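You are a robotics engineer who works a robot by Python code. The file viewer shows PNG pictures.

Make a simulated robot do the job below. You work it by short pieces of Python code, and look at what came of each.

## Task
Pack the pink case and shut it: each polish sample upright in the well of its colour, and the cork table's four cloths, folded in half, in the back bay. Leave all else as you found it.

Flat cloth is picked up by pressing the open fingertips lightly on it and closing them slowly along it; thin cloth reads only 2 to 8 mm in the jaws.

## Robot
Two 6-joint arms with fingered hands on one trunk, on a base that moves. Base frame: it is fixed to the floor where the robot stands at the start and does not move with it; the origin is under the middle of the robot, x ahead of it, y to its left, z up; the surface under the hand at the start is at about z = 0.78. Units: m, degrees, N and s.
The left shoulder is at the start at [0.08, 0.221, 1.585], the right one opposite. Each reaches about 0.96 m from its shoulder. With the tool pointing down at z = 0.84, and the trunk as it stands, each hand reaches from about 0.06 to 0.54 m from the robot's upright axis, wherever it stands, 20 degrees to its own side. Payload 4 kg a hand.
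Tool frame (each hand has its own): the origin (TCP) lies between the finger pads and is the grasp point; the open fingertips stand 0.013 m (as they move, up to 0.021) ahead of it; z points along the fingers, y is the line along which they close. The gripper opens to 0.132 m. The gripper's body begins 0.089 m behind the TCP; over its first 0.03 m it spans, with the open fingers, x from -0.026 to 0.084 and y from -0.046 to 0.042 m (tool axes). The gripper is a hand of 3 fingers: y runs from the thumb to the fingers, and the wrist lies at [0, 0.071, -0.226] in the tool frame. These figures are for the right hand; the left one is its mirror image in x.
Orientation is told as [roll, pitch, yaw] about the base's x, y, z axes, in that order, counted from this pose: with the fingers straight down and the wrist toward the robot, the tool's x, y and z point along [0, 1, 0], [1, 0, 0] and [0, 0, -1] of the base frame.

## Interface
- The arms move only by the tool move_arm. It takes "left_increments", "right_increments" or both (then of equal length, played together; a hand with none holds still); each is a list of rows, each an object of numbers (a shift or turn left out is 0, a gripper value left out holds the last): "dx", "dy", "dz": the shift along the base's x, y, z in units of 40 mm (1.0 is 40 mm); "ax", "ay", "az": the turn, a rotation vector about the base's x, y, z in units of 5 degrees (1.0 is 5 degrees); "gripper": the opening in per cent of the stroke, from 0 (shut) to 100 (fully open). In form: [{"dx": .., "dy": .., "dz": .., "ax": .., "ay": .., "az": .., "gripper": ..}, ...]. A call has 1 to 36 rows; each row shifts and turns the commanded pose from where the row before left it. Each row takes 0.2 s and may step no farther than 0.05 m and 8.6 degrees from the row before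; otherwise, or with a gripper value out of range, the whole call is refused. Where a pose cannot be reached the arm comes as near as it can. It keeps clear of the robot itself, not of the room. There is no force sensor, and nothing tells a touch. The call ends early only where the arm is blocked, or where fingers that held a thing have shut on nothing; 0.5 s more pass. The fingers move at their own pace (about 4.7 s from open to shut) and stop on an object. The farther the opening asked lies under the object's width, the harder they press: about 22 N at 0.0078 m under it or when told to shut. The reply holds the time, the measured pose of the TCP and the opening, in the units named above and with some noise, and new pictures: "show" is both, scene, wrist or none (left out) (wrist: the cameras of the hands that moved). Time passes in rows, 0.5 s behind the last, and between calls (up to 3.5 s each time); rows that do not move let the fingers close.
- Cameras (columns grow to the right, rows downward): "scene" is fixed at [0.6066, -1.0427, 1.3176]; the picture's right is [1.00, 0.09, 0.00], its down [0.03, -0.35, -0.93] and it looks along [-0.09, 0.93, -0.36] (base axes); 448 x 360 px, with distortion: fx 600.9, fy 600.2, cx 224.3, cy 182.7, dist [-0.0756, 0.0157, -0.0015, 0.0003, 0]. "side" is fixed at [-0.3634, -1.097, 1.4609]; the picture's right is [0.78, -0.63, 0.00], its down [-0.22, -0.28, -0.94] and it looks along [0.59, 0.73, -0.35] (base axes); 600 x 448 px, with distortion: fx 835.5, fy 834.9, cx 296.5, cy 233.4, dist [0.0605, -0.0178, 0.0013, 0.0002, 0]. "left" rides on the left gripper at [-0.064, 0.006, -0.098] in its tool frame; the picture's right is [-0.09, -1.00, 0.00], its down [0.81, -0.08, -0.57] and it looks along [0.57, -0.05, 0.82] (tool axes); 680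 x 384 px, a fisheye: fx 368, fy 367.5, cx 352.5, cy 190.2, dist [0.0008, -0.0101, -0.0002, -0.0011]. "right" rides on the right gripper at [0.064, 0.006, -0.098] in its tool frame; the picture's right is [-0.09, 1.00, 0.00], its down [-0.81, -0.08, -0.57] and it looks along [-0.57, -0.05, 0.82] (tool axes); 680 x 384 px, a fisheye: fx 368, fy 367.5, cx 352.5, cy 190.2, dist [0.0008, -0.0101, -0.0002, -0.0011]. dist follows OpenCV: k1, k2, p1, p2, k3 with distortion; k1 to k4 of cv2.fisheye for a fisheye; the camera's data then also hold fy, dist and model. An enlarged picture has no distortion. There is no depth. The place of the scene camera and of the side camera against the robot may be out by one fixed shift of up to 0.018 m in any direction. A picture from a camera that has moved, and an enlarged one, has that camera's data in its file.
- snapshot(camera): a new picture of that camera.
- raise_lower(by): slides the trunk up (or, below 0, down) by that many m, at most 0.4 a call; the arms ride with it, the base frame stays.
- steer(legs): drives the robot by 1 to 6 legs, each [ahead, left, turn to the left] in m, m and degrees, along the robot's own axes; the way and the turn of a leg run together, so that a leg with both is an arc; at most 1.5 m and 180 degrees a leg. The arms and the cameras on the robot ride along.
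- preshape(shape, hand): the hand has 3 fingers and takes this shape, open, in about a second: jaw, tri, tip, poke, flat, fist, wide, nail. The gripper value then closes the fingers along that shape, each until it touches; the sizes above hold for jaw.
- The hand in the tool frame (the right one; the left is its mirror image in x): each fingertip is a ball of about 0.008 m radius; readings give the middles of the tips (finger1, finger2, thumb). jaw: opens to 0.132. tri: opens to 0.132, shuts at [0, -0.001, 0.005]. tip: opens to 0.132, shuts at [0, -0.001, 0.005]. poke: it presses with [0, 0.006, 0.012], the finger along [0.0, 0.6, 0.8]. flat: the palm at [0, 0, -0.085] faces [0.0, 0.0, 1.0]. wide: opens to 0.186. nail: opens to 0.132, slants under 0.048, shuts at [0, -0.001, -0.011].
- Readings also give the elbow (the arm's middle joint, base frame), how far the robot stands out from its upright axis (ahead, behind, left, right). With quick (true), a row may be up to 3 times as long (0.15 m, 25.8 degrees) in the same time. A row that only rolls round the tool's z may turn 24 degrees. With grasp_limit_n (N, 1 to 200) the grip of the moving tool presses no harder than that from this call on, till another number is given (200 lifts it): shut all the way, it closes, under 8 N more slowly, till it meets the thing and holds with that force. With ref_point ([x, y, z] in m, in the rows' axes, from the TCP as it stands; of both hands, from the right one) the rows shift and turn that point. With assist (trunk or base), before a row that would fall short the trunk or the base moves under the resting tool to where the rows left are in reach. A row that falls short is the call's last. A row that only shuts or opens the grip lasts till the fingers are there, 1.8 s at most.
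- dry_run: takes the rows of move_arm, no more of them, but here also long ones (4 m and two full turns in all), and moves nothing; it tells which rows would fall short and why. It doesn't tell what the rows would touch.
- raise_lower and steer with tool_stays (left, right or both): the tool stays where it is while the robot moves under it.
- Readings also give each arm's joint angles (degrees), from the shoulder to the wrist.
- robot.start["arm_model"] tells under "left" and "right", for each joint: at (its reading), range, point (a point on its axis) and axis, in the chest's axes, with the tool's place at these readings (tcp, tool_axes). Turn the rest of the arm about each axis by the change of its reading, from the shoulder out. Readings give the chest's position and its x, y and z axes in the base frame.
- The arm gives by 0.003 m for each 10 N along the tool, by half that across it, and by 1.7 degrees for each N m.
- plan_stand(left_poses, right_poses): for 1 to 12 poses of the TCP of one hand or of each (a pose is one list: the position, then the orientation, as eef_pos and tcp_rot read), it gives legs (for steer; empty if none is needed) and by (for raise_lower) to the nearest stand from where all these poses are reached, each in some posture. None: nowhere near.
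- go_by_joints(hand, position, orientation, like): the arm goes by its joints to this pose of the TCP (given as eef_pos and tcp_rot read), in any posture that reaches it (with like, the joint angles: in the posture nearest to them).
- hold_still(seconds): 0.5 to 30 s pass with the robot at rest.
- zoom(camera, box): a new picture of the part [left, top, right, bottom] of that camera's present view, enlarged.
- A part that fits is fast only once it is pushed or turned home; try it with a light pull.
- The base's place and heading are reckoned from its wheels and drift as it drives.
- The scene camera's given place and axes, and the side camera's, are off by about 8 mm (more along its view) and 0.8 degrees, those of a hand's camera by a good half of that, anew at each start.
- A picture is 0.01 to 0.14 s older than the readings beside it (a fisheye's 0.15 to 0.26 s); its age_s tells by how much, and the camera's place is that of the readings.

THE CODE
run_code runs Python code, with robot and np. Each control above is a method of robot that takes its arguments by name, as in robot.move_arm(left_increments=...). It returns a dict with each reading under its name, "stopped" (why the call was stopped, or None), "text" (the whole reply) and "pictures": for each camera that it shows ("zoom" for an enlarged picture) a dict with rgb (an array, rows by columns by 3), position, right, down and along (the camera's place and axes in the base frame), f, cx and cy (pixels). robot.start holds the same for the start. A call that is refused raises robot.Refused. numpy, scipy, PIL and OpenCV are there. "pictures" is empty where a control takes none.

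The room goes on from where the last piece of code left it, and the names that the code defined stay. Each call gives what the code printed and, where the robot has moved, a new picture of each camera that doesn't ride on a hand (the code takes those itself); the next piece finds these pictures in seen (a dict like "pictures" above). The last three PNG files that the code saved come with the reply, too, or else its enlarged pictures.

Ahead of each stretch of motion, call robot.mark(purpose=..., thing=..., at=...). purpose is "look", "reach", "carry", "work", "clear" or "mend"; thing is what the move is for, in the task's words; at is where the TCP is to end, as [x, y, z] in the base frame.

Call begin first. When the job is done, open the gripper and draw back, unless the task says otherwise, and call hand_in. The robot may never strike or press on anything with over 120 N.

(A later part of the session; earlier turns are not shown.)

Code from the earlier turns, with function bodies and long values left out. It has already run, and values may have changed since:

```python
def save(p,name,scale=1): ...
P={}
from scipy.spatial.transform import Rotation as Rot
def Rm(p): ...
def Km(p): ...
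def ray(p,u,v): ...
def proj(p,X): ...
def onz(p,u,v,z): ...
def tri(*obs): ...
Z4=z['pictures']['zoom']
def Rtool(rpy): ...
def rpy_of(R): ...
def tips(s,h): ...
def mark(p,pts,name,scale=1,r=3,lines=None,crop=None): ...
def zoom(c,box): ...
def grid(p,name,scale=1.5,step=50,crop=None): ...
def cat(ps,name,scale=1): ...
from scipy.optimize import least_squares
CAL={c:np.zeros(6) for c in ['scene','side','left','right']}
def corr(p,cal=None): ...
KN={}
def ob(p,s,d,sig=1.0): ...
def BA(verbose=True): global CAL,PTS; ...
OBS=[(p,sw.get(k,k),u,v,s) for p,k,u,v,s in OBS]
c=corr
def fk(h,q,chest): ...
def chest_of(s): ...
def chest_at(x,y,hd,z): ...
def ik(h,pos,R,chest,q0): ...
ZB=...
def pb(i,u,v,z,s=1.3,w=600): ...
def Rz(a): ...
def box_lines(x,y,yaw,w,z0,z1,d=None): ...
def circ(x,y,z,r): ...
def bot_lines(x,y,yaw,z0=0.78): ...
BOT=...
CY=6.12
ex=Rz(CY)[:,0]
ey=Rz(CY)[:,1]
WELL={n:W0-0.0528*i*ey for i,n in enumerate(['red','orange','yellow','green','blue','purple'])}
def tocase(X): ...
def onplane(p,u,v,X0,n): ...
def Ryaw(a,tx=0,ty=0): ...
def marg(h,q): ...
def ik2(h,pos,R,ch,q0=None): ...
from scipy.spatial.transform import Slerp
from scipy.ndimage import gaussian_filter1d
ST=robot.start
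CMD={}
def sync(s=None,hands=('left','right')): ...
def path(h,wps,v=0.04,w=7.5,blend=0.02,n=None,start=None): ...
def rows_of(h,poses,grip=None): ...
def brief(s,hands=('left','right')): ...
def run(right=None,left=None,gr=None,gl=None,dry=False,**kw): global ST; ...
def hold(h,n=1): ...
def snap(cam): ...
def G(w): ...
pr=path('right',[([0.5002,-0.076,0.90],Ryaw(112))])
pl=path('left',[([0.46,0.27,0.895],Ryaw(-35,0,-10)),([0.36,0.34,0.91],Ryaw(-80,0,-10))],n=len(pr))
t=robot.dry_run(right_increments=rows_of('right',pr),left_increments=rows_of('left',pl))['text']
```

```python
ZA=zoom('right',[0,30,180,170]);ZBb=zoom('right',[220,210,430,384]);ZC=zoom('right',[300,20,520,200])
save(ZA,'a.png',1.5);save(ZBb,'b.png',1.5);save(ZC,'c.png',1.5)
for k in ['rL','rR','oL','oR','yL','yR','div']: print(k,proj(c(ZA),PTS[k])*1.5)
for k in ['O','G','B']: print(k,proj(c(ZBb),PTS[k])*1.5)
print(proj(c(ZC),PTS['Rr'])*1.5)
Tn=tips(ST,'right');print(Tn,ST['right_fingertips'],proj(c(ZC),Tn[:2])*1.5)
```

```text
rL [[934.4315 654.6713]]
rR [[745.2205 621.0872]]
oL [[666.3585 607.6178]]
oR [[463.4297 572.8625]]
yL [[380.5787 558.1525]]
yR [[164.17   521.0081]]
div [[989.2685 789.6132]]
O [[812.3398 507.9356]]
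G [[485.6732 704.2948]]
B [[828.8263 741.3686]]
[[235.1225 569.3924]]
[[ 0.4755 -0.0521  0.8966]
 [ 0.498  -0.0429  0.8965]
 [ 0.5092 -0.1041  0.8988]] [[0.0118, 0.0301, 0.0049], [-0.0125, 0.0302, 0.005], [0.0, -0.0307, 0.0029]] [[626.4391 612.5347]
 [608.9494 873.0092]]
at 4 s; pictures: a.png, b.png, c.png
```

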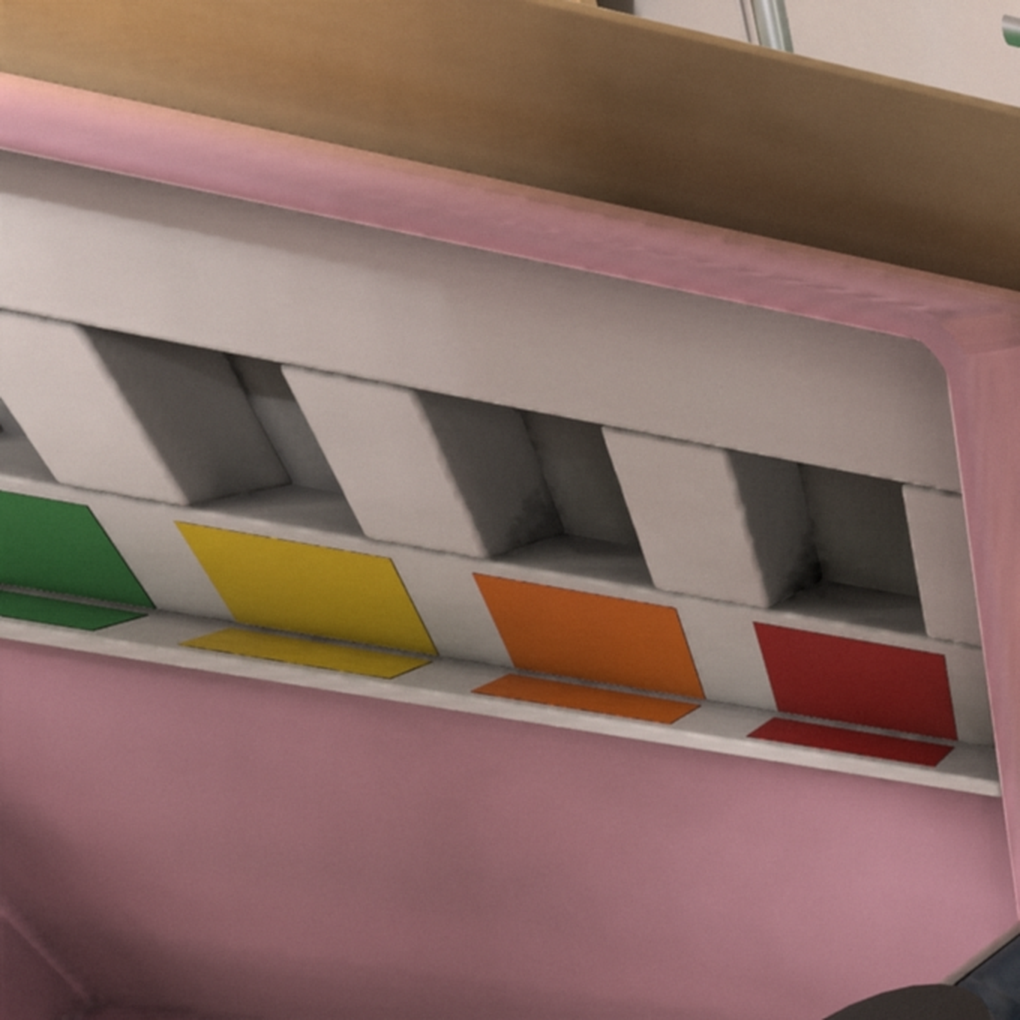

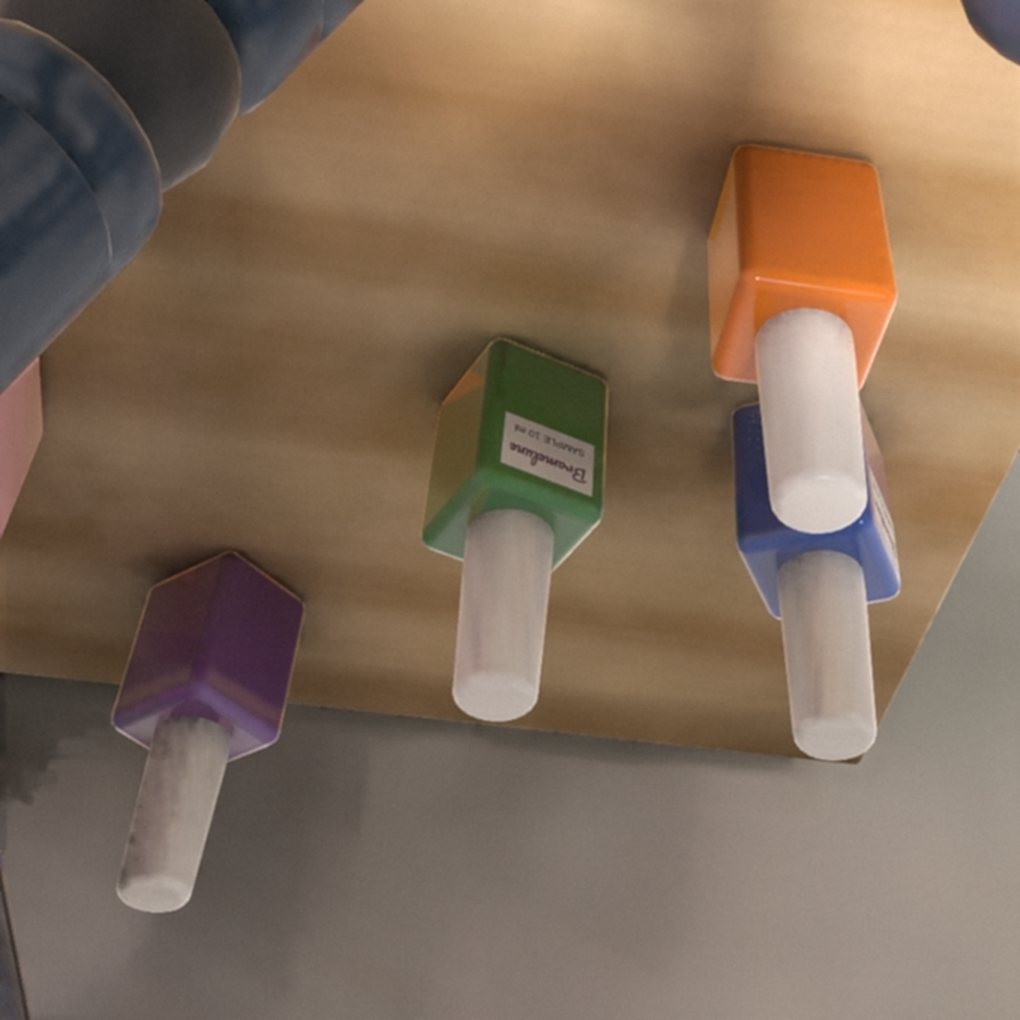

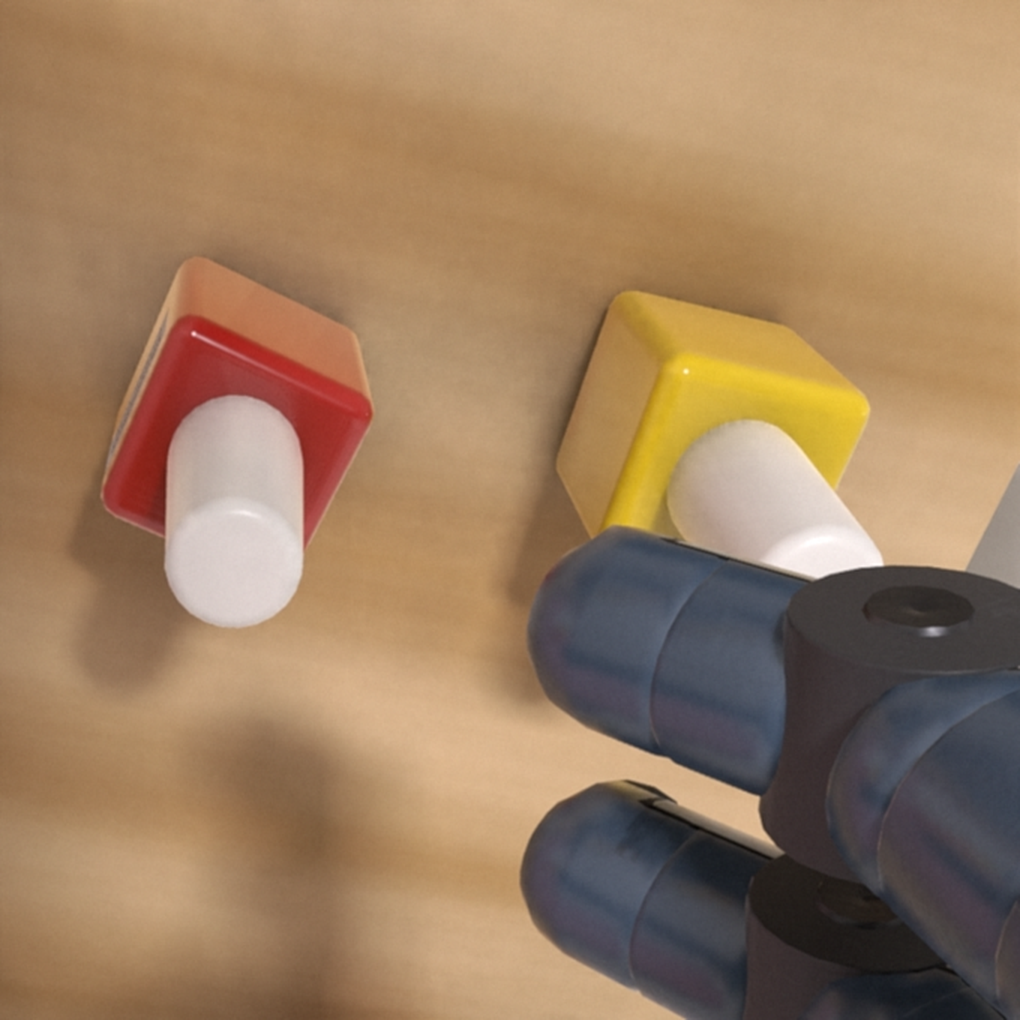

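```python
ob(ZA,1.5,dict(rL=(946,655),rR=(754,622),oL=(677,607),oR=(473,573),yL=(392,559),yR=(175,521)),1)
ob(ZBb,1.5,dict(O=(819,505),G=(495,697),B=(835,739),Pu=(154,892)),1.2)
ob(ZC,1.5,dict(Rr=(234,570)),1.5)
KN['a1'],KN['a2'],KN['a3']=Tn
ob(ZC,1.5,dict(a1=(632,630),a2=(614,876)),10)
ob(Z4,1.5,dict(Pu=(459,303)),1.5)
ob(ZB[0],1.3,dict(Y=(250,94),Rr=(510,175)),1.5)
ZD=zoom('side',[260,205,380,295]);ZE=zoom('scene',[160,160,260,240]);cat([ZD,ZE],'a.png',1.4)
BA()
print(proj(c(ZD),Tn)*1.4,(proj(c(ZE),Tn)+[600,0])*1.4)
for top,bot in [((768,607),(820,581)),((490,557),(562,534)),((187,503),(289,484))]:
    t=onz(c(ZA),top[0]/1.5,top[1]/1.5,0.8222);print(t,tocase(t),onplane(c(ZA),bot[0]/1.5,bot[1]/1.5,t,ey))
a,b,d=[onz(c(ZBb),u/1.5,v/1.5,0.78) for u,v in [(303,601),(232,548),(147,591)]];print((a+d)/2,np.degrees(np.arctan2((a-b)[1],(a-b)[0])),np.degrees(np.arctan2((d-b)[1],(d-b)[0])))
```

```text
rms 1.0203370246530186
scene [ 0.0117 -0.0012 -0.0083] [0.7041 0.4612 0.4268]
side [ 0.0012 -0.0106 -0.0042] [-0.2808  0.261  -0.0752]
left [-0.0026 -0.002   0.0042] [ 0.0755 -0.1449 -0.2319]
right [-0.0024  0.0019 -0.0009] [-0.0967  0.0943 -0.22  ]
B [0.6909 0.0159 0.8494]
G [ 0.697  -0.046   0.8493]
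O [ 0.6281 -0.0106  0.8495]
Pu [ 0.7902 -0.0954  0.8481]
Rr [ 0.4999 -0.0763  0.8504]
Y [-0.3626 -1.0979  1.4723]
bL [ 0.5617 -0.3929  0.8221]
bR [ 0.5658 -0.4305  0.8222]
div [ 0.561  -0.1667  0.8351]
gL [ 0.556  -0.3401  0.8225]
gR [ 0.56   -0.3777  0.8223]
oL [ 0.5448 -0.2346  0.822 ]
oR [ 0.5488 -0.2721  0.8222]
pL [ 0.5673 -0.4458  0.822 ]
pR [ 0.5713 -0.4831  0.8223]
rL [ 0.5394 -0.1815  0.8219]
rR [ 0.5431 -0.2195  0.8221]
yL [ 0.5505 -0.2872  0.822 ]
yR [ 0.5545 -0.3248  0.8223]
big [('right', 'rR', array([-0.3, -4.4])), ('right', 'oL', array([ 0.2, -3.3])), ('right', 'oR', array([ 0.1, -2.8])), ('right', 'yL', array([ 0.5, -2.4])), ('right', 'rR', array([-2.7, -0.3])), ('right', 'oL', array([-3.8,  0.6])), ('right', 'oR', array([-3.3,  0.2])), ('right', 'yL', array([-4.3, -0.1])), ('right', 'yR', array([-5. ,  0.2])), ('right', 'G', array([-1.2,  2.7])), ('right', 'Pu', array([-0.3,  2. ]))]
[[217.0723 427.9463]
 [263.4489 395.3556]
 [454.2032 450.7797]] [[1047.9065  325.8435]
 [1128.4979  316.1742]
 [1143.6513  395.1189]]
[ 0.5387 -0.2153  0.8222] [ 0.0573 -0.0513  0.8222] [ 0.5388 -0.2153  0.8046]
[ 0.5439 -0.2669  0.8222] [ 0.057  -0.1031  0.8222] [ 0.5439 -0.2669  0.8052]
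[ 0.5494 -0.3196  0.8222] [ 0.0569 -0.1561  0.8222] [ 0.5497 -0.3195  0.8044]
[ 0.7894 -0.0963  0.78  ] 50.580569366967985 -36.58615958512341
at 4 s; pictures: a.png
```

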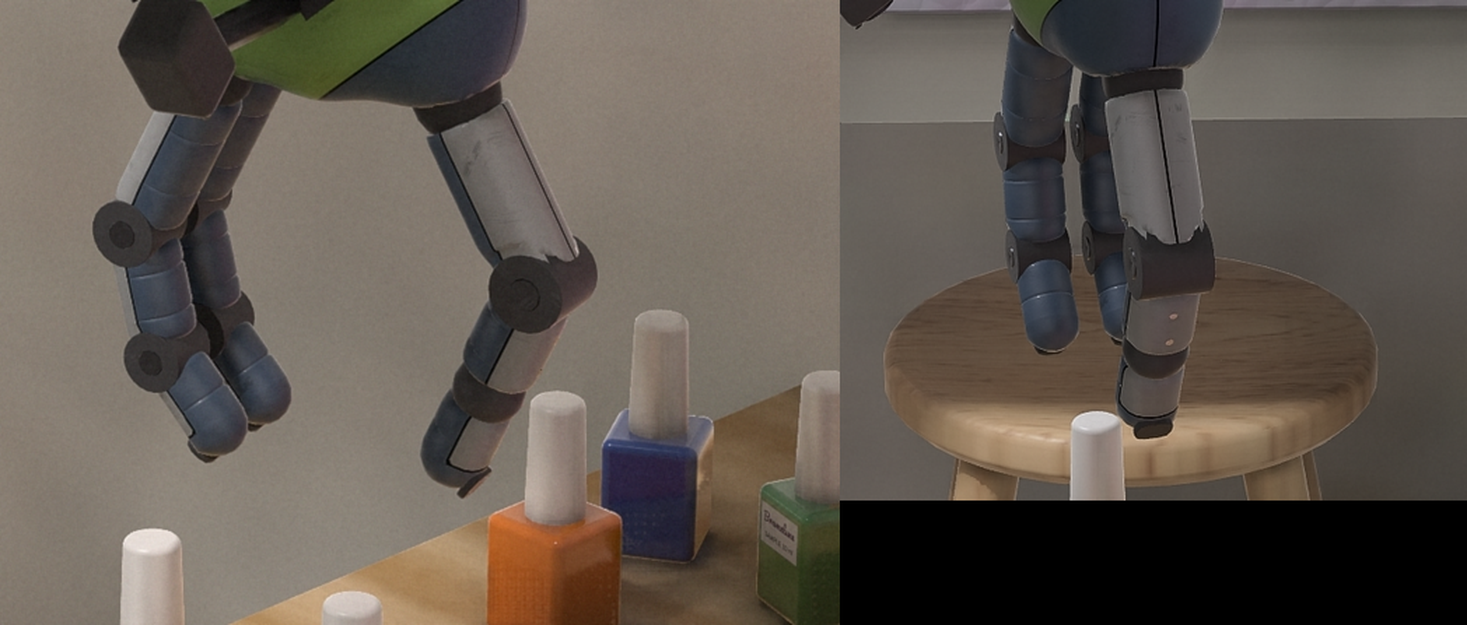

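```python
OBS=[o for o in OBS if o[1]!='Y']
ob(ZD,1.4,dict(a1=(217,425),a2=(263,395),a3=(452,455)),2.5)
ob(ZE,1.4,dict(a1=(1051-840,324),a3=(1146-840,400)),2.5)
def BA(verbose=True):
    global CAL,PTS,VIEW
    key=lambda p:(p['cam'],)+tuple(np.round(p['position'],2))
    names=sorted({o[1] for o in OBS if o[1] not in KN and len({key(q[0]) for q in OBS if q[1]==o[1]})>1});cams=list(CAL)
    O=[o for o in OBS if o[1] in KN or o[1] in names]
    views=sorted({key(o[0]) for o in O if o[0]['cam'] in('left','right') and o[1] not in KN})
    X0=[tri(*[(corr(o[0]),o[2],o[3]) for o in O if o[1]==n])[0] for n in names]
    x0=np.concatenate([CAL[c] for c in cams]+X0+[np.zeros(6*len(views))]);nv=24+3*len(names)
    def res(x):
        cal={c:x[6*i:6*i+6] for i,c in enumerate(cams)};pts=dict(KN);pts.update({n:x[24+3*i:27+3*i] for i,n in enumerate(names)});r=[];cc={}
        for p,k,u,v,s in O:
            if id(p) not in cc:
                cl=cal
                if key(p) in views: j=nv+6*views.index(key(p));cl={p['cam']:cal[p['cam']]+x[j:j+6]}
                cc[id(p)]=corr(p,cl)
            r+=list((proj(cc[id(p)],pts[k])[0]-[u,v])/s)
        for c in cams:
            f=c in('scene','side');r+=list(cal[c][:3]/(0.012 if f else 0.003))+list(cal[c][3:]/np.radians(0.6 if f else 0.4))
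        r+=list((x[nv:].reshape(-1,6)/([0.0005]*3+[np.radians(0.1)]*3)).ravel())
        return np.array(r)
    s=least_squares(res,x0,x_scale=0.01);x=s.x
    CAL={c:x[6*i:6*i+6] for i,c in enumerate(cams)};PTS={n:x[24+3*i:27+3*i] for i,n in enumerate(names)}
    if verbose:
        print('rms',np.sqrt(np.mean(s.fun**2)))
        for c in cams: print(c,CAL[c][:3],np.degrees(CAL[c][3:]))
        for n in names: print(n,PTS[n])
        print(x[nv:].reshape(-1,6))
        print('big',[(O[i][0]['cam'],O[i][1],s.fun[2*i:2*i+2].round(1)) for i in range(len(O)) if np.abs(s.fun[2*i:2*i+2]).max()>2])
BA()
print('yellow',onz(c(ZB[0]),250/1.3,94/1.3,PTS['Rr'][2]))
```

```text
rms 0.41114480139569864
scene [ 0.0117 -0.0023 -0.0087] [0.6497 0.4519 0.4899]
side [ 0.0029 -0.0122 -0.0031] [-0.3421  0.1934 -0.0058]
left [-0.0026 -0.002   0.0042] [ 0.0755 -0.1449 -0.2319]
right [-0.0025  0.0016 -0.0015] [-0.16   -0.0064 -0.2408]
B [0.6905 0.0152 0.8497]
G [ 0.6965 -0.0468  0.8495]
O [ 0.6278 -0.0112  0.8497]
Pu [ 0.7885 -0.0965  0.8491]
Rr [ 0.4995 -0.077   0.8508]
bL [ 0.5613 -0.3929  0.8223]
bR [ 0.5653 -0.4305  0.8225]
div [ 0.5606 -0.1667  0.8351]
gL [ 0.5556 -0.3401  0.8226]
gR [ 0.5596 -0.3777  0.8225]
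oL [ 0.5444 -0.2349  0.8224]
oR [ 0.5484 -0.2725  0.8228]
pL [ 0.5668 -0.4458  0.8223]
pR [ 0.5708 -0.4832  0.8226]
rL [ 0.5389 -0.1821  0.8224]
rR [ 0.5428 -0.2199  0.8226]
yL [ 0.5501 -0.2874  0.8226]
yR [ 0.554  -0.325   0.8228]
[[-0.0002 -0.0001 -0.0002 -0.0001 -0.0003 -0.0006]
 [ 0.0002  0.0001  0.0001 -0.      0.0003  0.0003]]
big []
yellow [ 0.4836 -0.0147  0.8508]
at 4 s; pictures: none, as the robot has not moved
```

```python
BOT={'yellow':[0.4839,-0.0142,3],'red':[0.4997,-0.0767,-8],'orange':[0.628,-0.0112,5],'green':[0.6966,-0.0468,-13],'blue':[0.6907,0.0152,35],'purple':[0.7887,-0.0964,-38]}
for n,k in zip(['red','orange','yellow','green','blue','purple'],'roygbp'):
    WELL[n]=(PTS[k+'L']+PTS[k+'R'])/2-0.0178*ex;WELL[n][2]=0.8224
print(WELL)
def err(h='right'): return np.array(ST[h+'_eef_pos'])-CMD[h][0]
def grasp_pos(n,R,z=0.838): return np.array([*BOT[n][:2],z])-0.0022*R[:,1]
R=Ryaw(112);g=grasp_pos('red',R)
run(path('right',[(g-err()*0.5,R)],v=0.025),gr={0:G(0.036)})
print(np.array(ST['right_eef_pos'])-g)
H=snap('right');mark(c(H),None,'a.png',1.5,lines=bot_lines(*BOT['red']))
```

```text
{'red': array([ 0.5232, -0.2029,  0.8224]), 'orange': array([ 0.5287, -0.2556,  0.8224]), 'yellow': array([ 0.5344, -0.3081,  0.8224]), 'green': array([ 0.5399, -0.3608,  0.8224]), 'blue': array([ 0.5456, -0.4136,  0.8224]), 'purple': array([ 0.5511, -0.4664,  0.8224])}
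t 6.2 stopped: None chest [0.0025, 0.0009, 1.5853]
  right [0.4997, -0.0794, 0.8388] [0.0, 0.2, 112.0] w 0.0355 q [-27.9, 16.8, 0.0, 49.4, -41.5, -75.6, -69.9] err mm [-2.1 -0.5  1.6] [-0.2 -0.1 -0. ]
[-0.0008 -0.0007  0.0008]
at 6 s; pictures: scene, side, a.png
```

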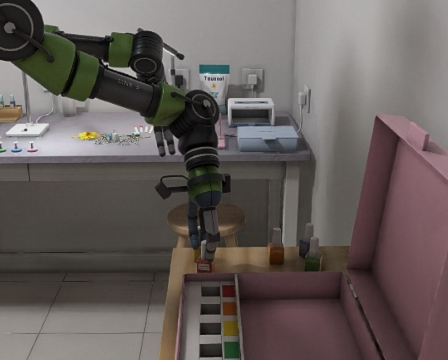

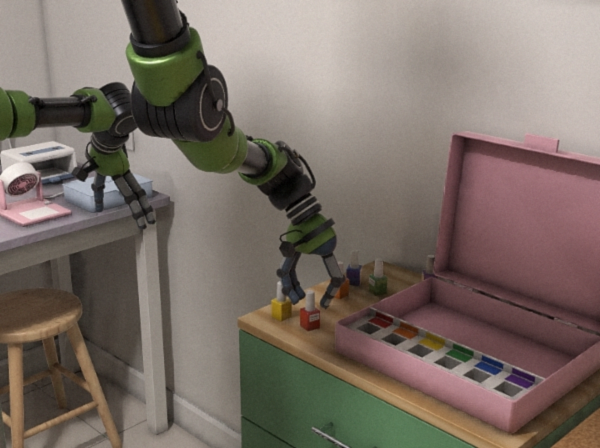

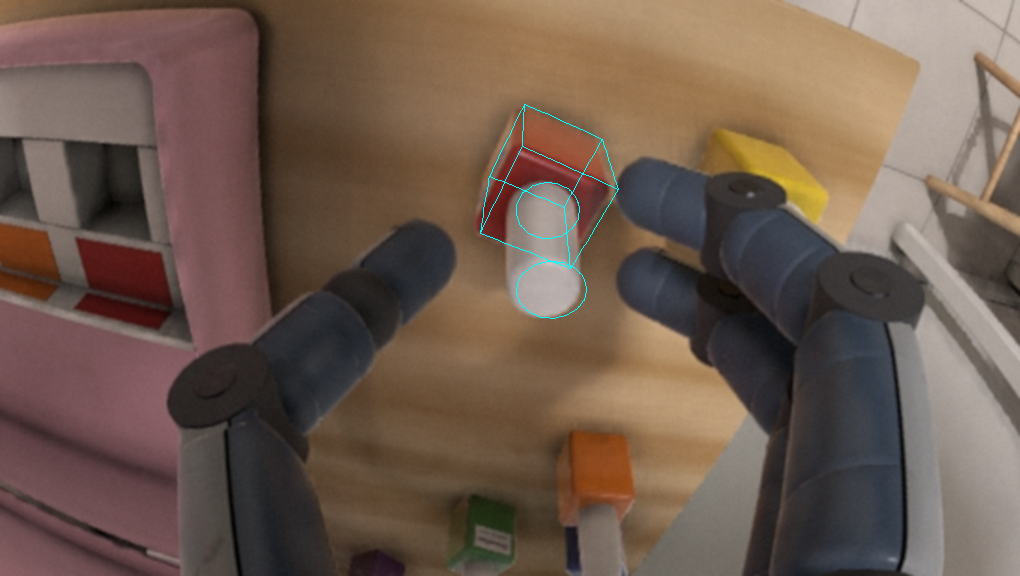

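```python
run(hold('right'),gr={0:0},grasp_limit_n=10)
print(ST['right_fingertips'])
Za=zoom('right',[270,50,450,230]);mark(c(Za),None,'a.png',1.2,lines=bot_lines(*BOT['red']))
Zb=zoom('side',[265,270,355,337]);mark(c(Zb),None,'b.png',1.2,lines=bot_lines(*BOT['red']))
```

```text
t 8.1 stopped: None chest [0.0025, 0.0008, 1.5853]
  right [0.4998, -0.0791, 0.8381] [0.0, 0.2, 112.0] w 0.0059 q [-27.9, 17.0, 0.0, 49.1, -41.5, -75.5, -69.8] err mm [-2.  -0.2  0.9] [-0.2 -0.1 -0. ]
[[0.0116, 0.0112, 0.0053], [-0.0121, 0.0108, 0.0057], [0.0002, -0.0113, 0.0037]]
at 8 s; pictures: scene, side, a.png, b.png
```

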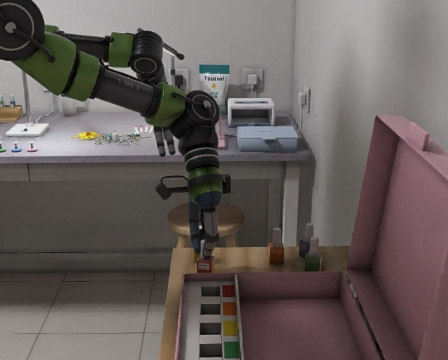

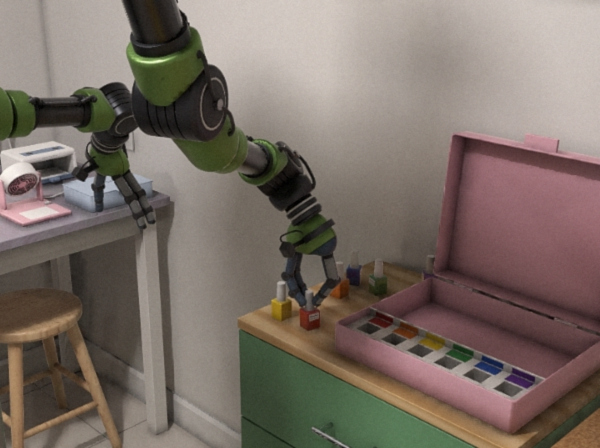

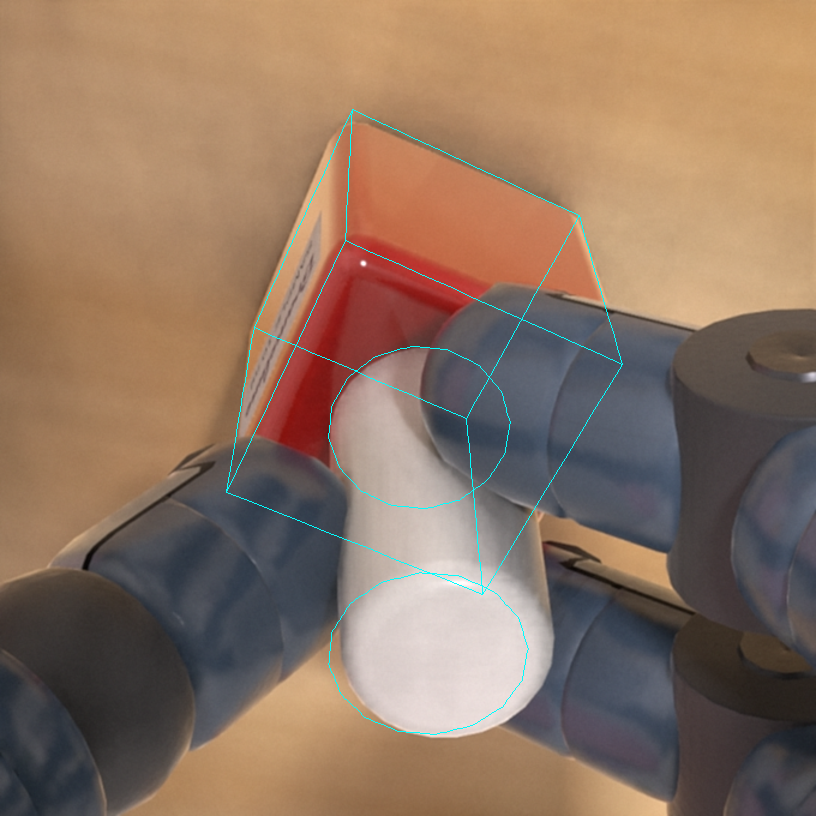

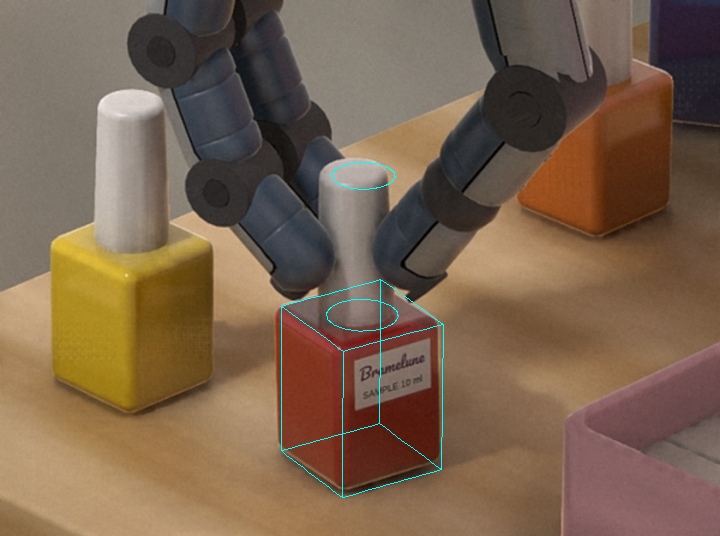

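```python
OFF=np.array([0,0.0035,0.058])
def held_lines(Rrel,off=None):
    R=Rtool(ST['right_tcp_rot']);b=np.array(ST['right_eef_pos'])+R@(OFF if off is None else off);Rb=R@Rrel
    return [np.array(L)@Rb.T+b for L in bot_lines(0,0,0,0)]
def well_lines(n): return box_lines(*WELL[n][:2],CY,0.031,0.8224,0.8224)[:1]
def carry(n,Rp,dyaw,hover=0.007,zc=0.915):
    global RREL,RW
    RREL=Rp.T@Rz(BOT[n][2]);RW=Rz(dyaw)@Rp
    e=err();p=CMD['right'][0];t=WELL[n]+[0,0,hover]-RW@OFF-e
    dz=zc-0.838
    robot.mark(purpose='carry',thing=n+' polish sample',at=[float(x) for x in WELL[n]+[0,0,-0.018]-RW@OFF])
    ps=path('right',[(p+[0,0,dz],Rp),([t[0],t[1],p[2]+dz],RW),(t,RW)],v=0.035,blend=0.015)
    tx=robot.dry_run(right_increments=rows_of('right',ps))['text']
    if 'short' in tx: print(tx);return
    run(ps)
def look(n):
    global Za,Zb,Zc
    L=held_lines(RREL)[:2]+well_lines(n)
    Za=zoom('right',[260,30,460,230]);mark(c(Za),None,'a.png',1.3,lines=L)
    out=[]
    for cam,hw,hh in(('side',45,34),('scene',35,28)):
        u,v=proj(c(P[cam]),WELL[n]+[0,0,0.02])[0];W,Hh=P[cam]['rgb'].shape[1],P[cam]['rgb'].shape[0]
        v=min(v,Hh-hh);z=zoom(cam,[int(u-hw),int(v-hh),int(u+hw),int(v+hh)]);mark(c(z),None,cam+'.png',1.3,lines=L)
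    print('bottom vs well mm',((np.array(ST['right_eef_pos'])+Rtool(ST['right_tcp_rot'])@OFF-WELL[n])*1000).round(1))
carry('red',Ryaw(112),CY+8)
look('red')
```

```text
t 10.2 stopped: None chest [0.0027, 0.0004, 1.5853]
  right [0.5254, -0.2062, 0.8878] [0.2, -0.1, 126.2] w 0.0059 q [-10.1, 6.6, 0.0, 72.3, -39.6, -65.0, -103.3] err mm [-1.8 -0.6  1.3] [-0.   0.2  0.1]
bottom vs well mm [-0.1 -0.5  7.4]
at 10 s; pictures: scene, side, a.png, side.png, scene.png
```

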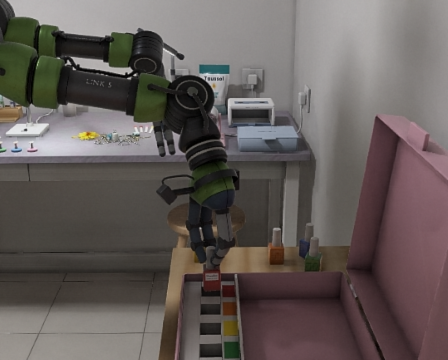

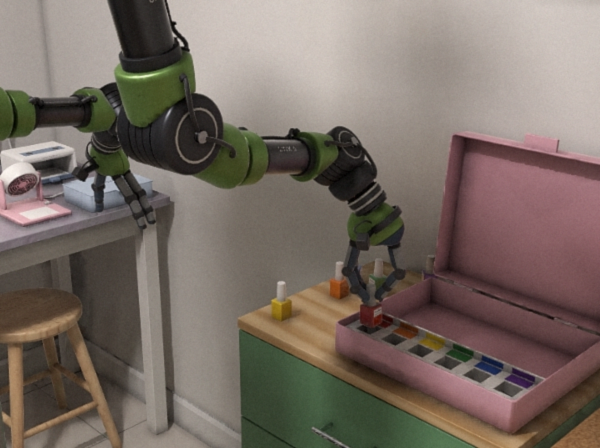

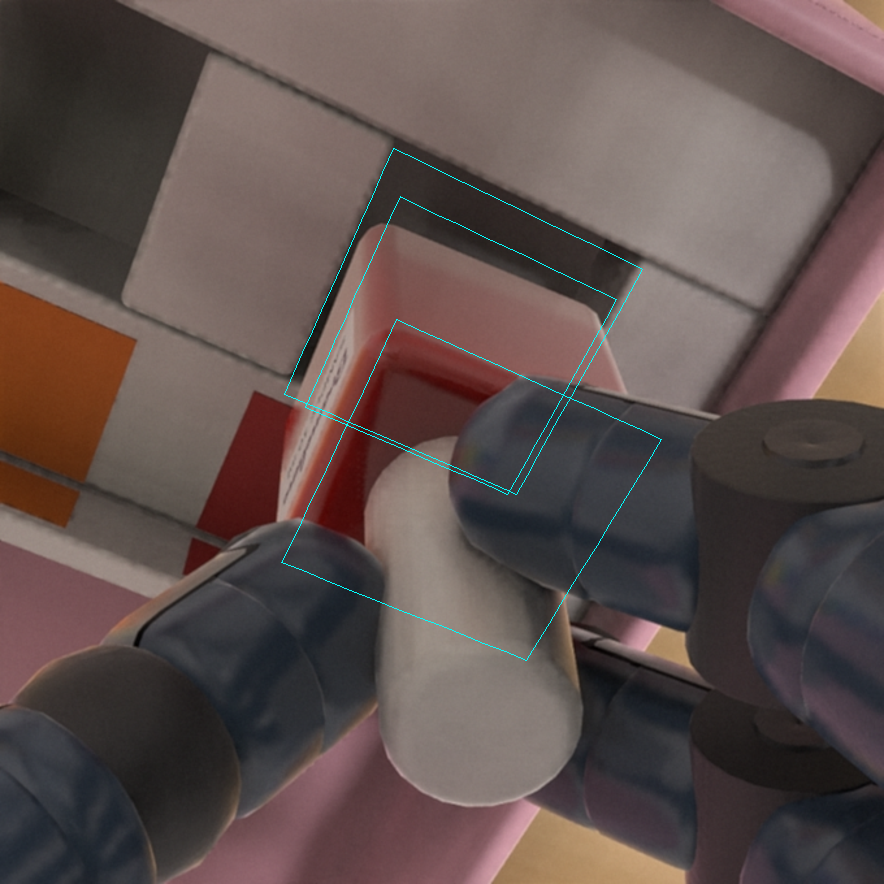

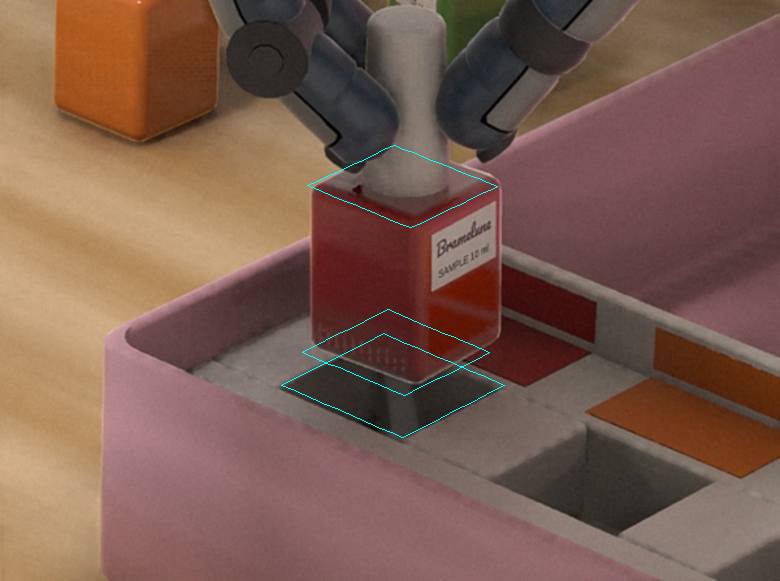

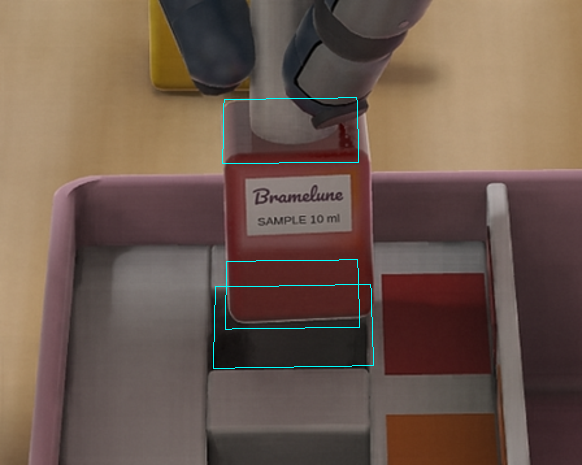

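```python
def insert(dx,dy,dz):
    p=CMD['right'][0]+dx*ex+dy*ey
    run([(p-[0,0,0.002],RW),(p-[0,0,0.008],RW),(p-[0,0,dz*0.62],RW),(p-[0,0,dz*0.87],RW),(p-[0,0,dz],RW)])
insert(-0.002,0.0008,0.0255)
look('red')
```

```text
t 11.5 stopped: None chest [0.0024, 0.0002, 1.5853]
  right [0.5231, -0.2052, 0.8622] [0.2, -0.1, 126.2] w 0.0059 q [-10.3, 7.9, 0.0, 66.2, -41.2, -61.5, -99.6] err mm [-2.  -0.2  1.2] [-0.   0.2  0.1]
bottom vs well mm [ -2.4   0.5 -18.2]
at 12 s; pictures: scene, side, a.png, side.png, scene.png
```

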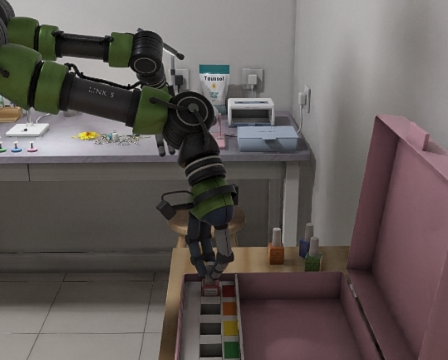

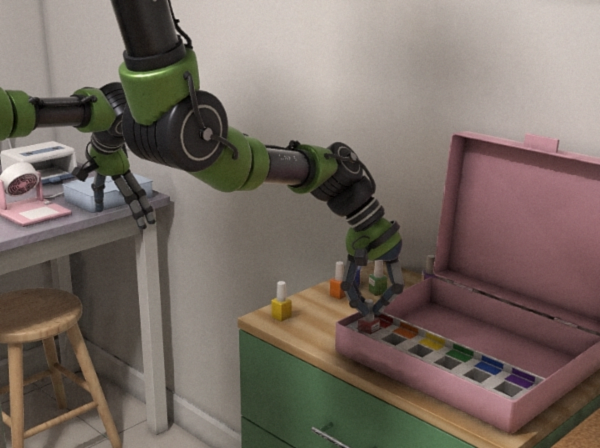

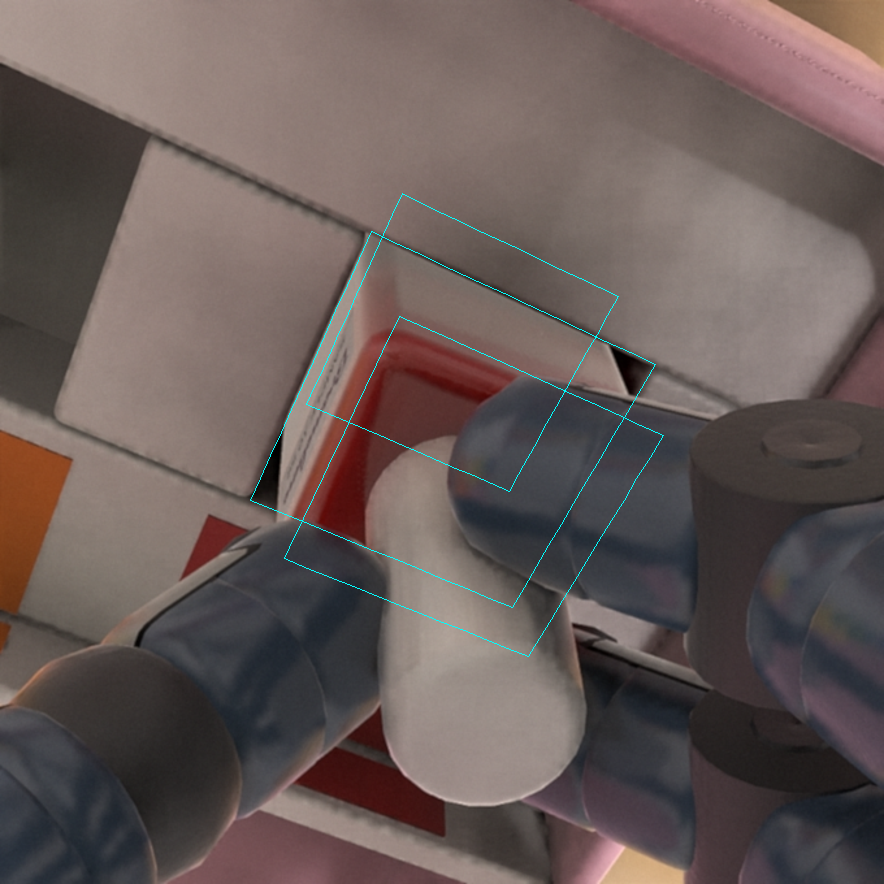

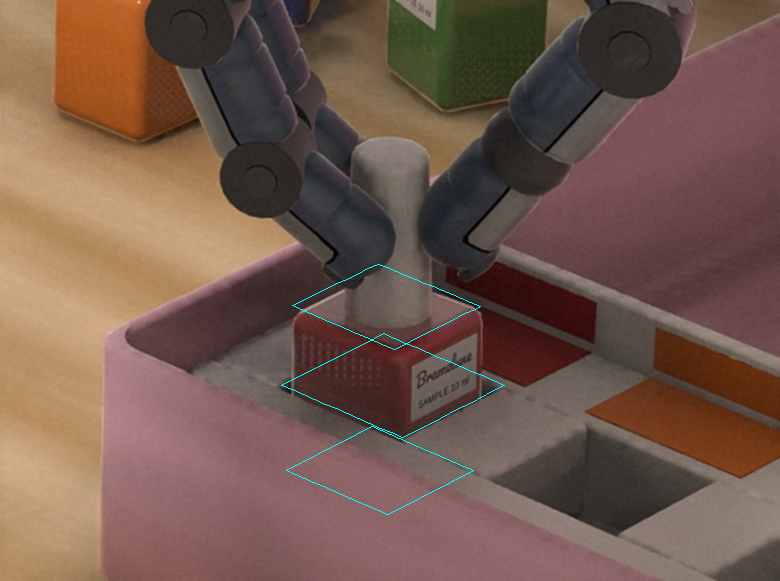

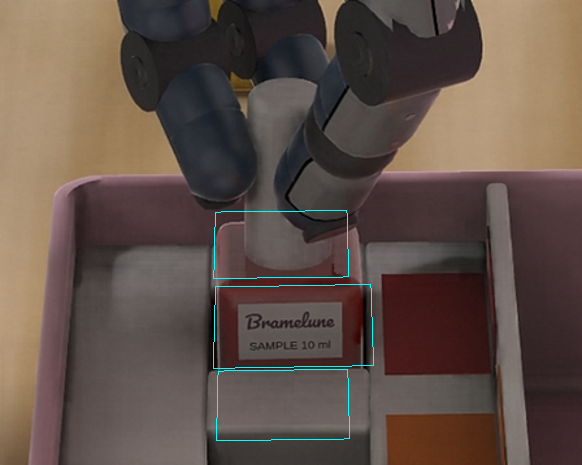

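```python
def grasp_pos(n,R,z=0.838): return np.array([*BOT[n][:2],z])-0.0035*R[:,1]
def release_and_reach(prev,n,R,stop=0.0,zc=0.915):
    p=CMD['right'][0].copy();Rw=CMD['right'][1]
    robot.mark(purpose='clear',thing=prev+' polish sample',at=[float(x) for x in p+[0,0,0.05]])
    run(hold('right'),gr={0:G(0.036)})
    g=grasp_pos(n,R)-err()
    robot.mark(purpose='reach',thing=n+' polish sample',at=[float(x) for x in grasp_pos(n,R)])
    ps=path('right',[([p[0],p[1],zc],Rw),([g[0],g[1],zc-0.015],R),(g+[0,0,stop],R)],v=0.038,blend=0.015)
    tx=robot.dry_run(right_increments=rows_of('right',ps))['text']
    if 'short' in tx: print(tx);return
    run(ps)
    print('off grasp mm',(np.array(ST['right_eef_pos'])-grasp_pos(n,R))*1000)
Rp=Ryaw(116)
release_and_reach('red','yellow',Rp)
Za=zoom('right',[260,30,460,230]);mark(c(Za),None,'a.png',1.2,lines=bot_lines(*BOT['yellow']))
Zb=zoom('side',[325,285,425,360]);mark(c(Zb),None,'b.png',1.2,lines=bot_lines(*WELL['red'][:2],CY,0.8046))
```

```text
t 12.8 stopped: None chest [0.0024, 0.0003, 1.5853]
  right [0.5232, -0.205, 0.8624] [0.2, -0.1, 126.2] w 0.0355 q [-10.3, 7.8, 0.0, 66.3, -41.2, -61.5, -99.6] err mm [-1.9 -0.   1.4] [-0.   0.2  0.1]
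t 15.3 stopped: None chest [0.003, 0.0013, 1.5853]
  right [0.4854, -0.0172, 0.8376] [0.2, -0.2, 116.1] w 0.0359 q [-35.5, 20.5, 0.0, 43.7, -40.6, -76.1, -66.3] err mm [-2.   0.1  1. ] [0.1 0.3 0.1]
off grasp mm [-0.0343  0.1458 -0.4   ]
at 15 s; pictures: scene, side, a.png, b.png
```

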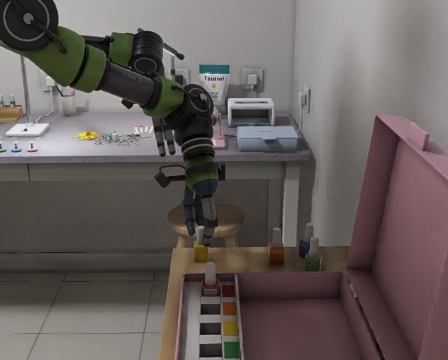

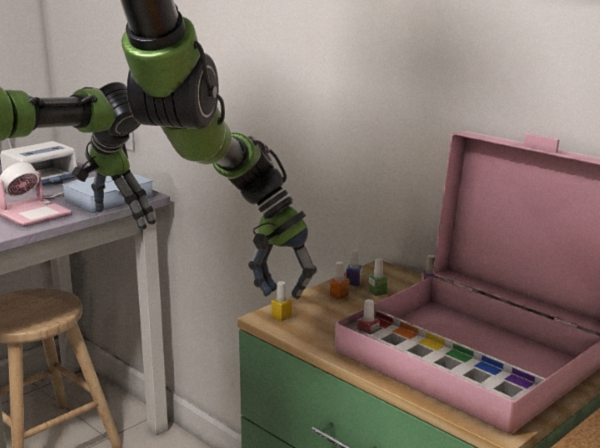

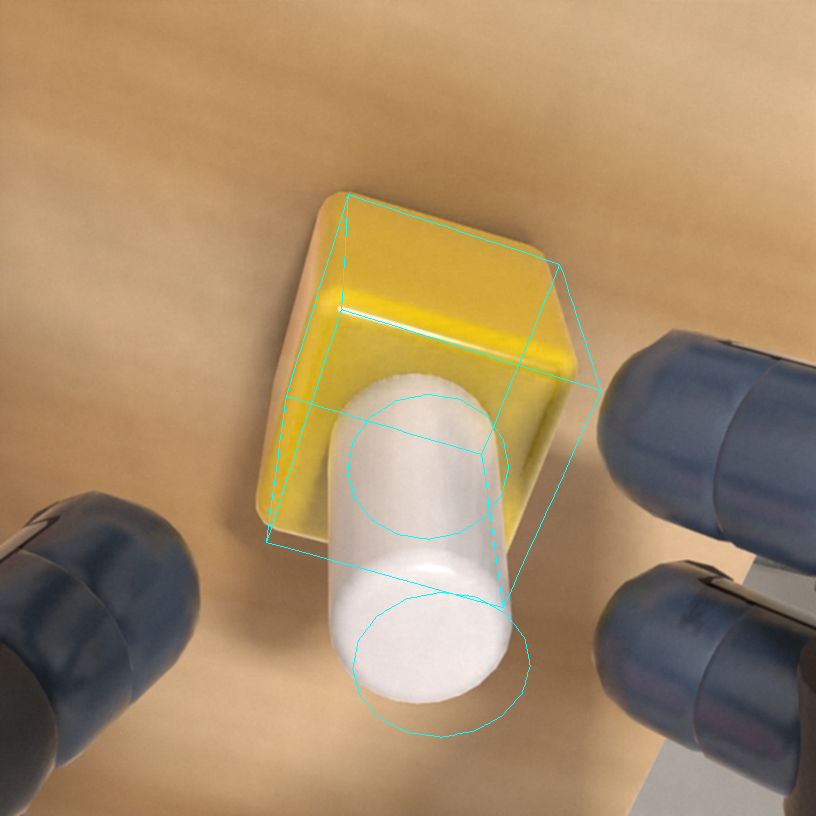

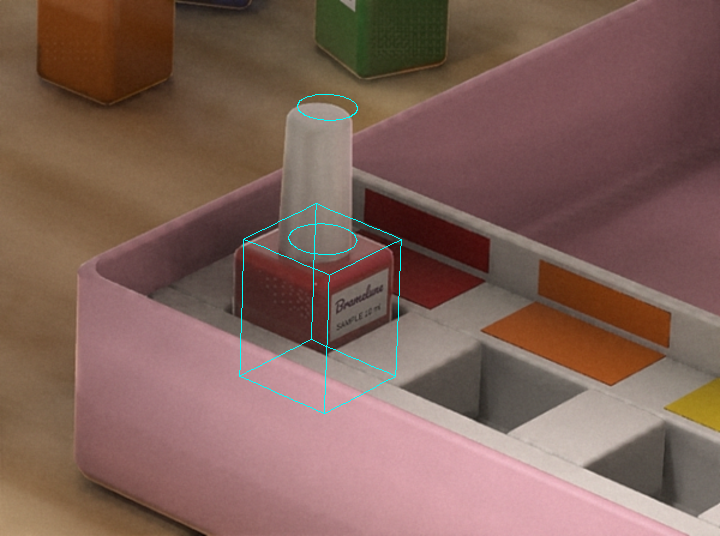

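```python
Za=zoom('right',[260,30,460,230]);mark(c(Za),None,'b.png',0.8,lines=bot_lines(*BOT['yellow']))
run(hold('right'),gr={0:0},grasp_limit_n=10)
OFF=np.array([-0.0005,0.0025,0.0575])
carry('yellow',Rp,CY-3,zc=0.95)
look('yellow')
```

```text
t 17.3 stopped: None chest [0.0025, 0.0011, 1.5853]
  right [0.4853, -0.0174, 0.838] [0.1, -0.2, 116.2] w 0.007 q [-35.4, 20.4, 0.0, 43.9, -40.6, -76.1, -66.4] err mm [-2.1 -0.1  1.4] [0.1 0.2 0.2]
t 20.9 stopped: None chest [0.0024, -0.0002, 1.5853]
  right [0.5354, -0.3107, 0.8869] [0.0, -0.3, 119.1] w 0.0063 q [3.9, 8.6, 0.0, 69.7, -38.2, -60.2, -108.8] err mm [-1.8 -0.2  1.4] [ 0.3  0.1 -0. ]
bottom vs well mm [0.1 0.1 7. ]
at 21 s; pictures: scene, side, a.png, side.png, scene.png
```

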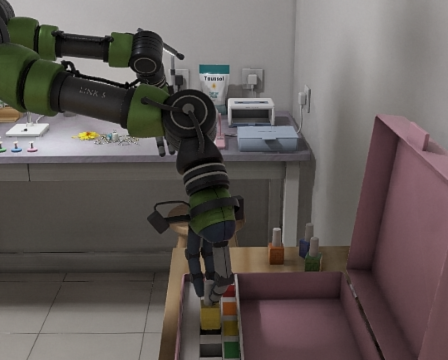

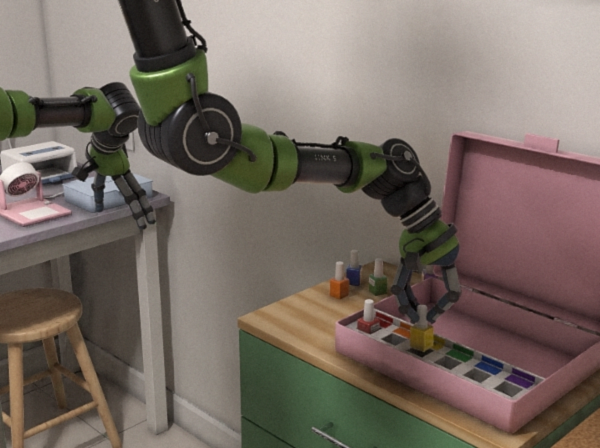

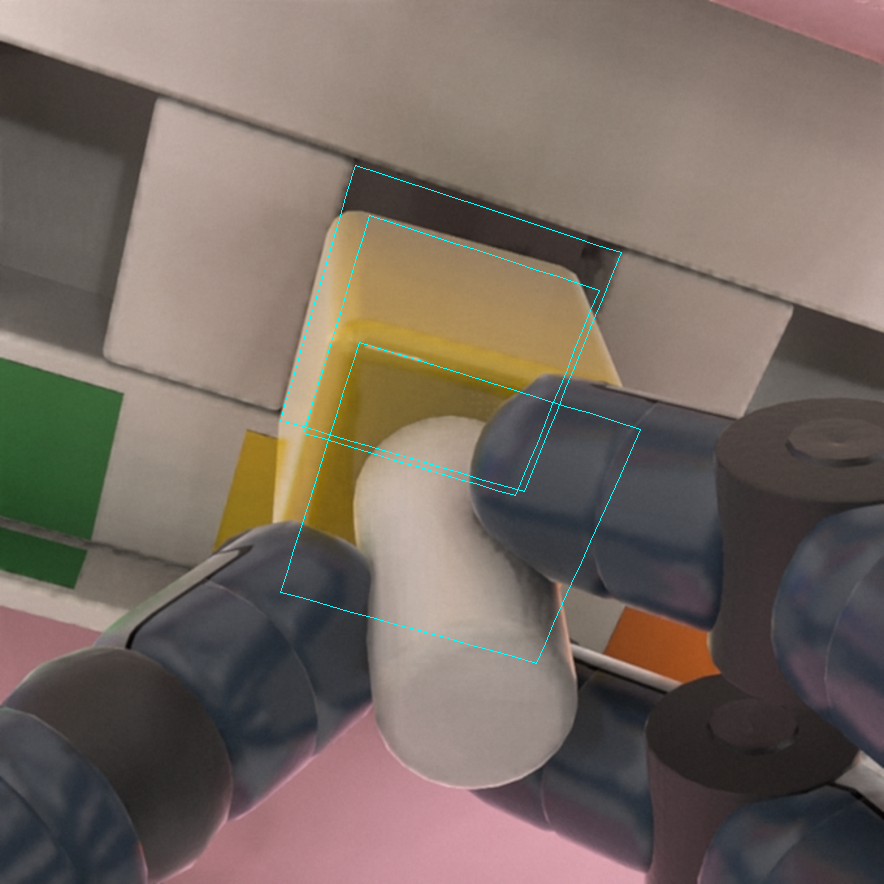

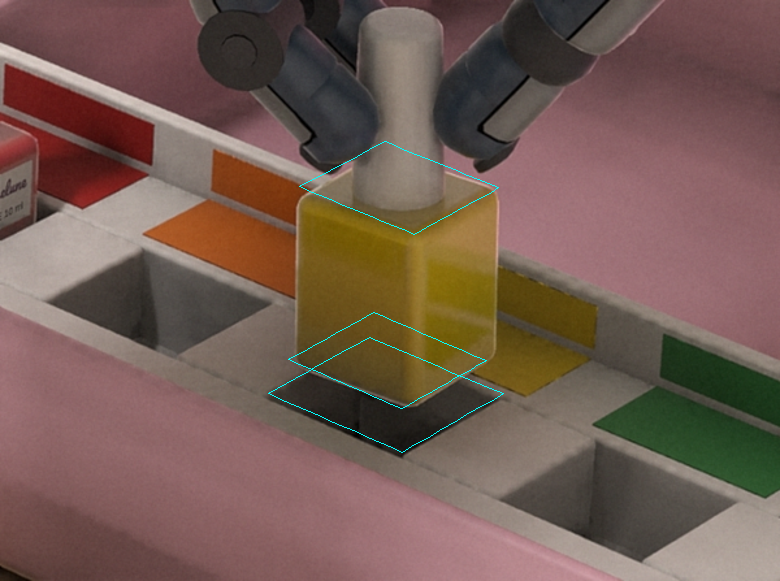

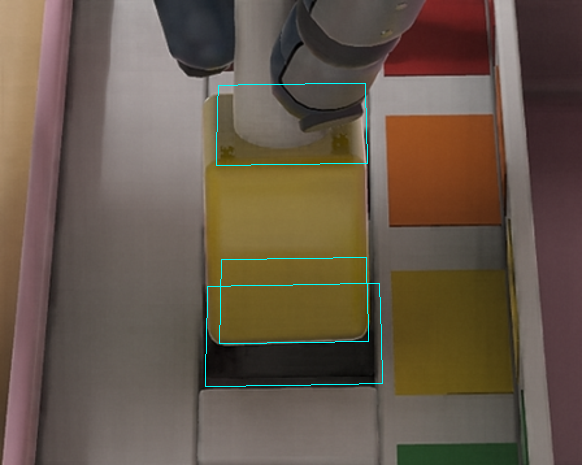

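```python
insert(0.0,0.0025,0.0252)
look('yellow')
```

```text
t 22.5 stopped: None chest [0.0025, -0.0001, 1.5853]
  right [0.5355, -0.3079, 0.8617] [0.0, -0.3, 119.0] w 0.0063 q [3.6, 10.3, 0.0, 63.0, -40.2, -56.5, -104.8] err mm [-1.4  0.1  1.4] [ 0.3  0.1 -0.1]
bottom vs well mm [  0.2   2.9 -18.2]
at 22 s; pictures: scene, side, a.png, side.png, scene.png
```

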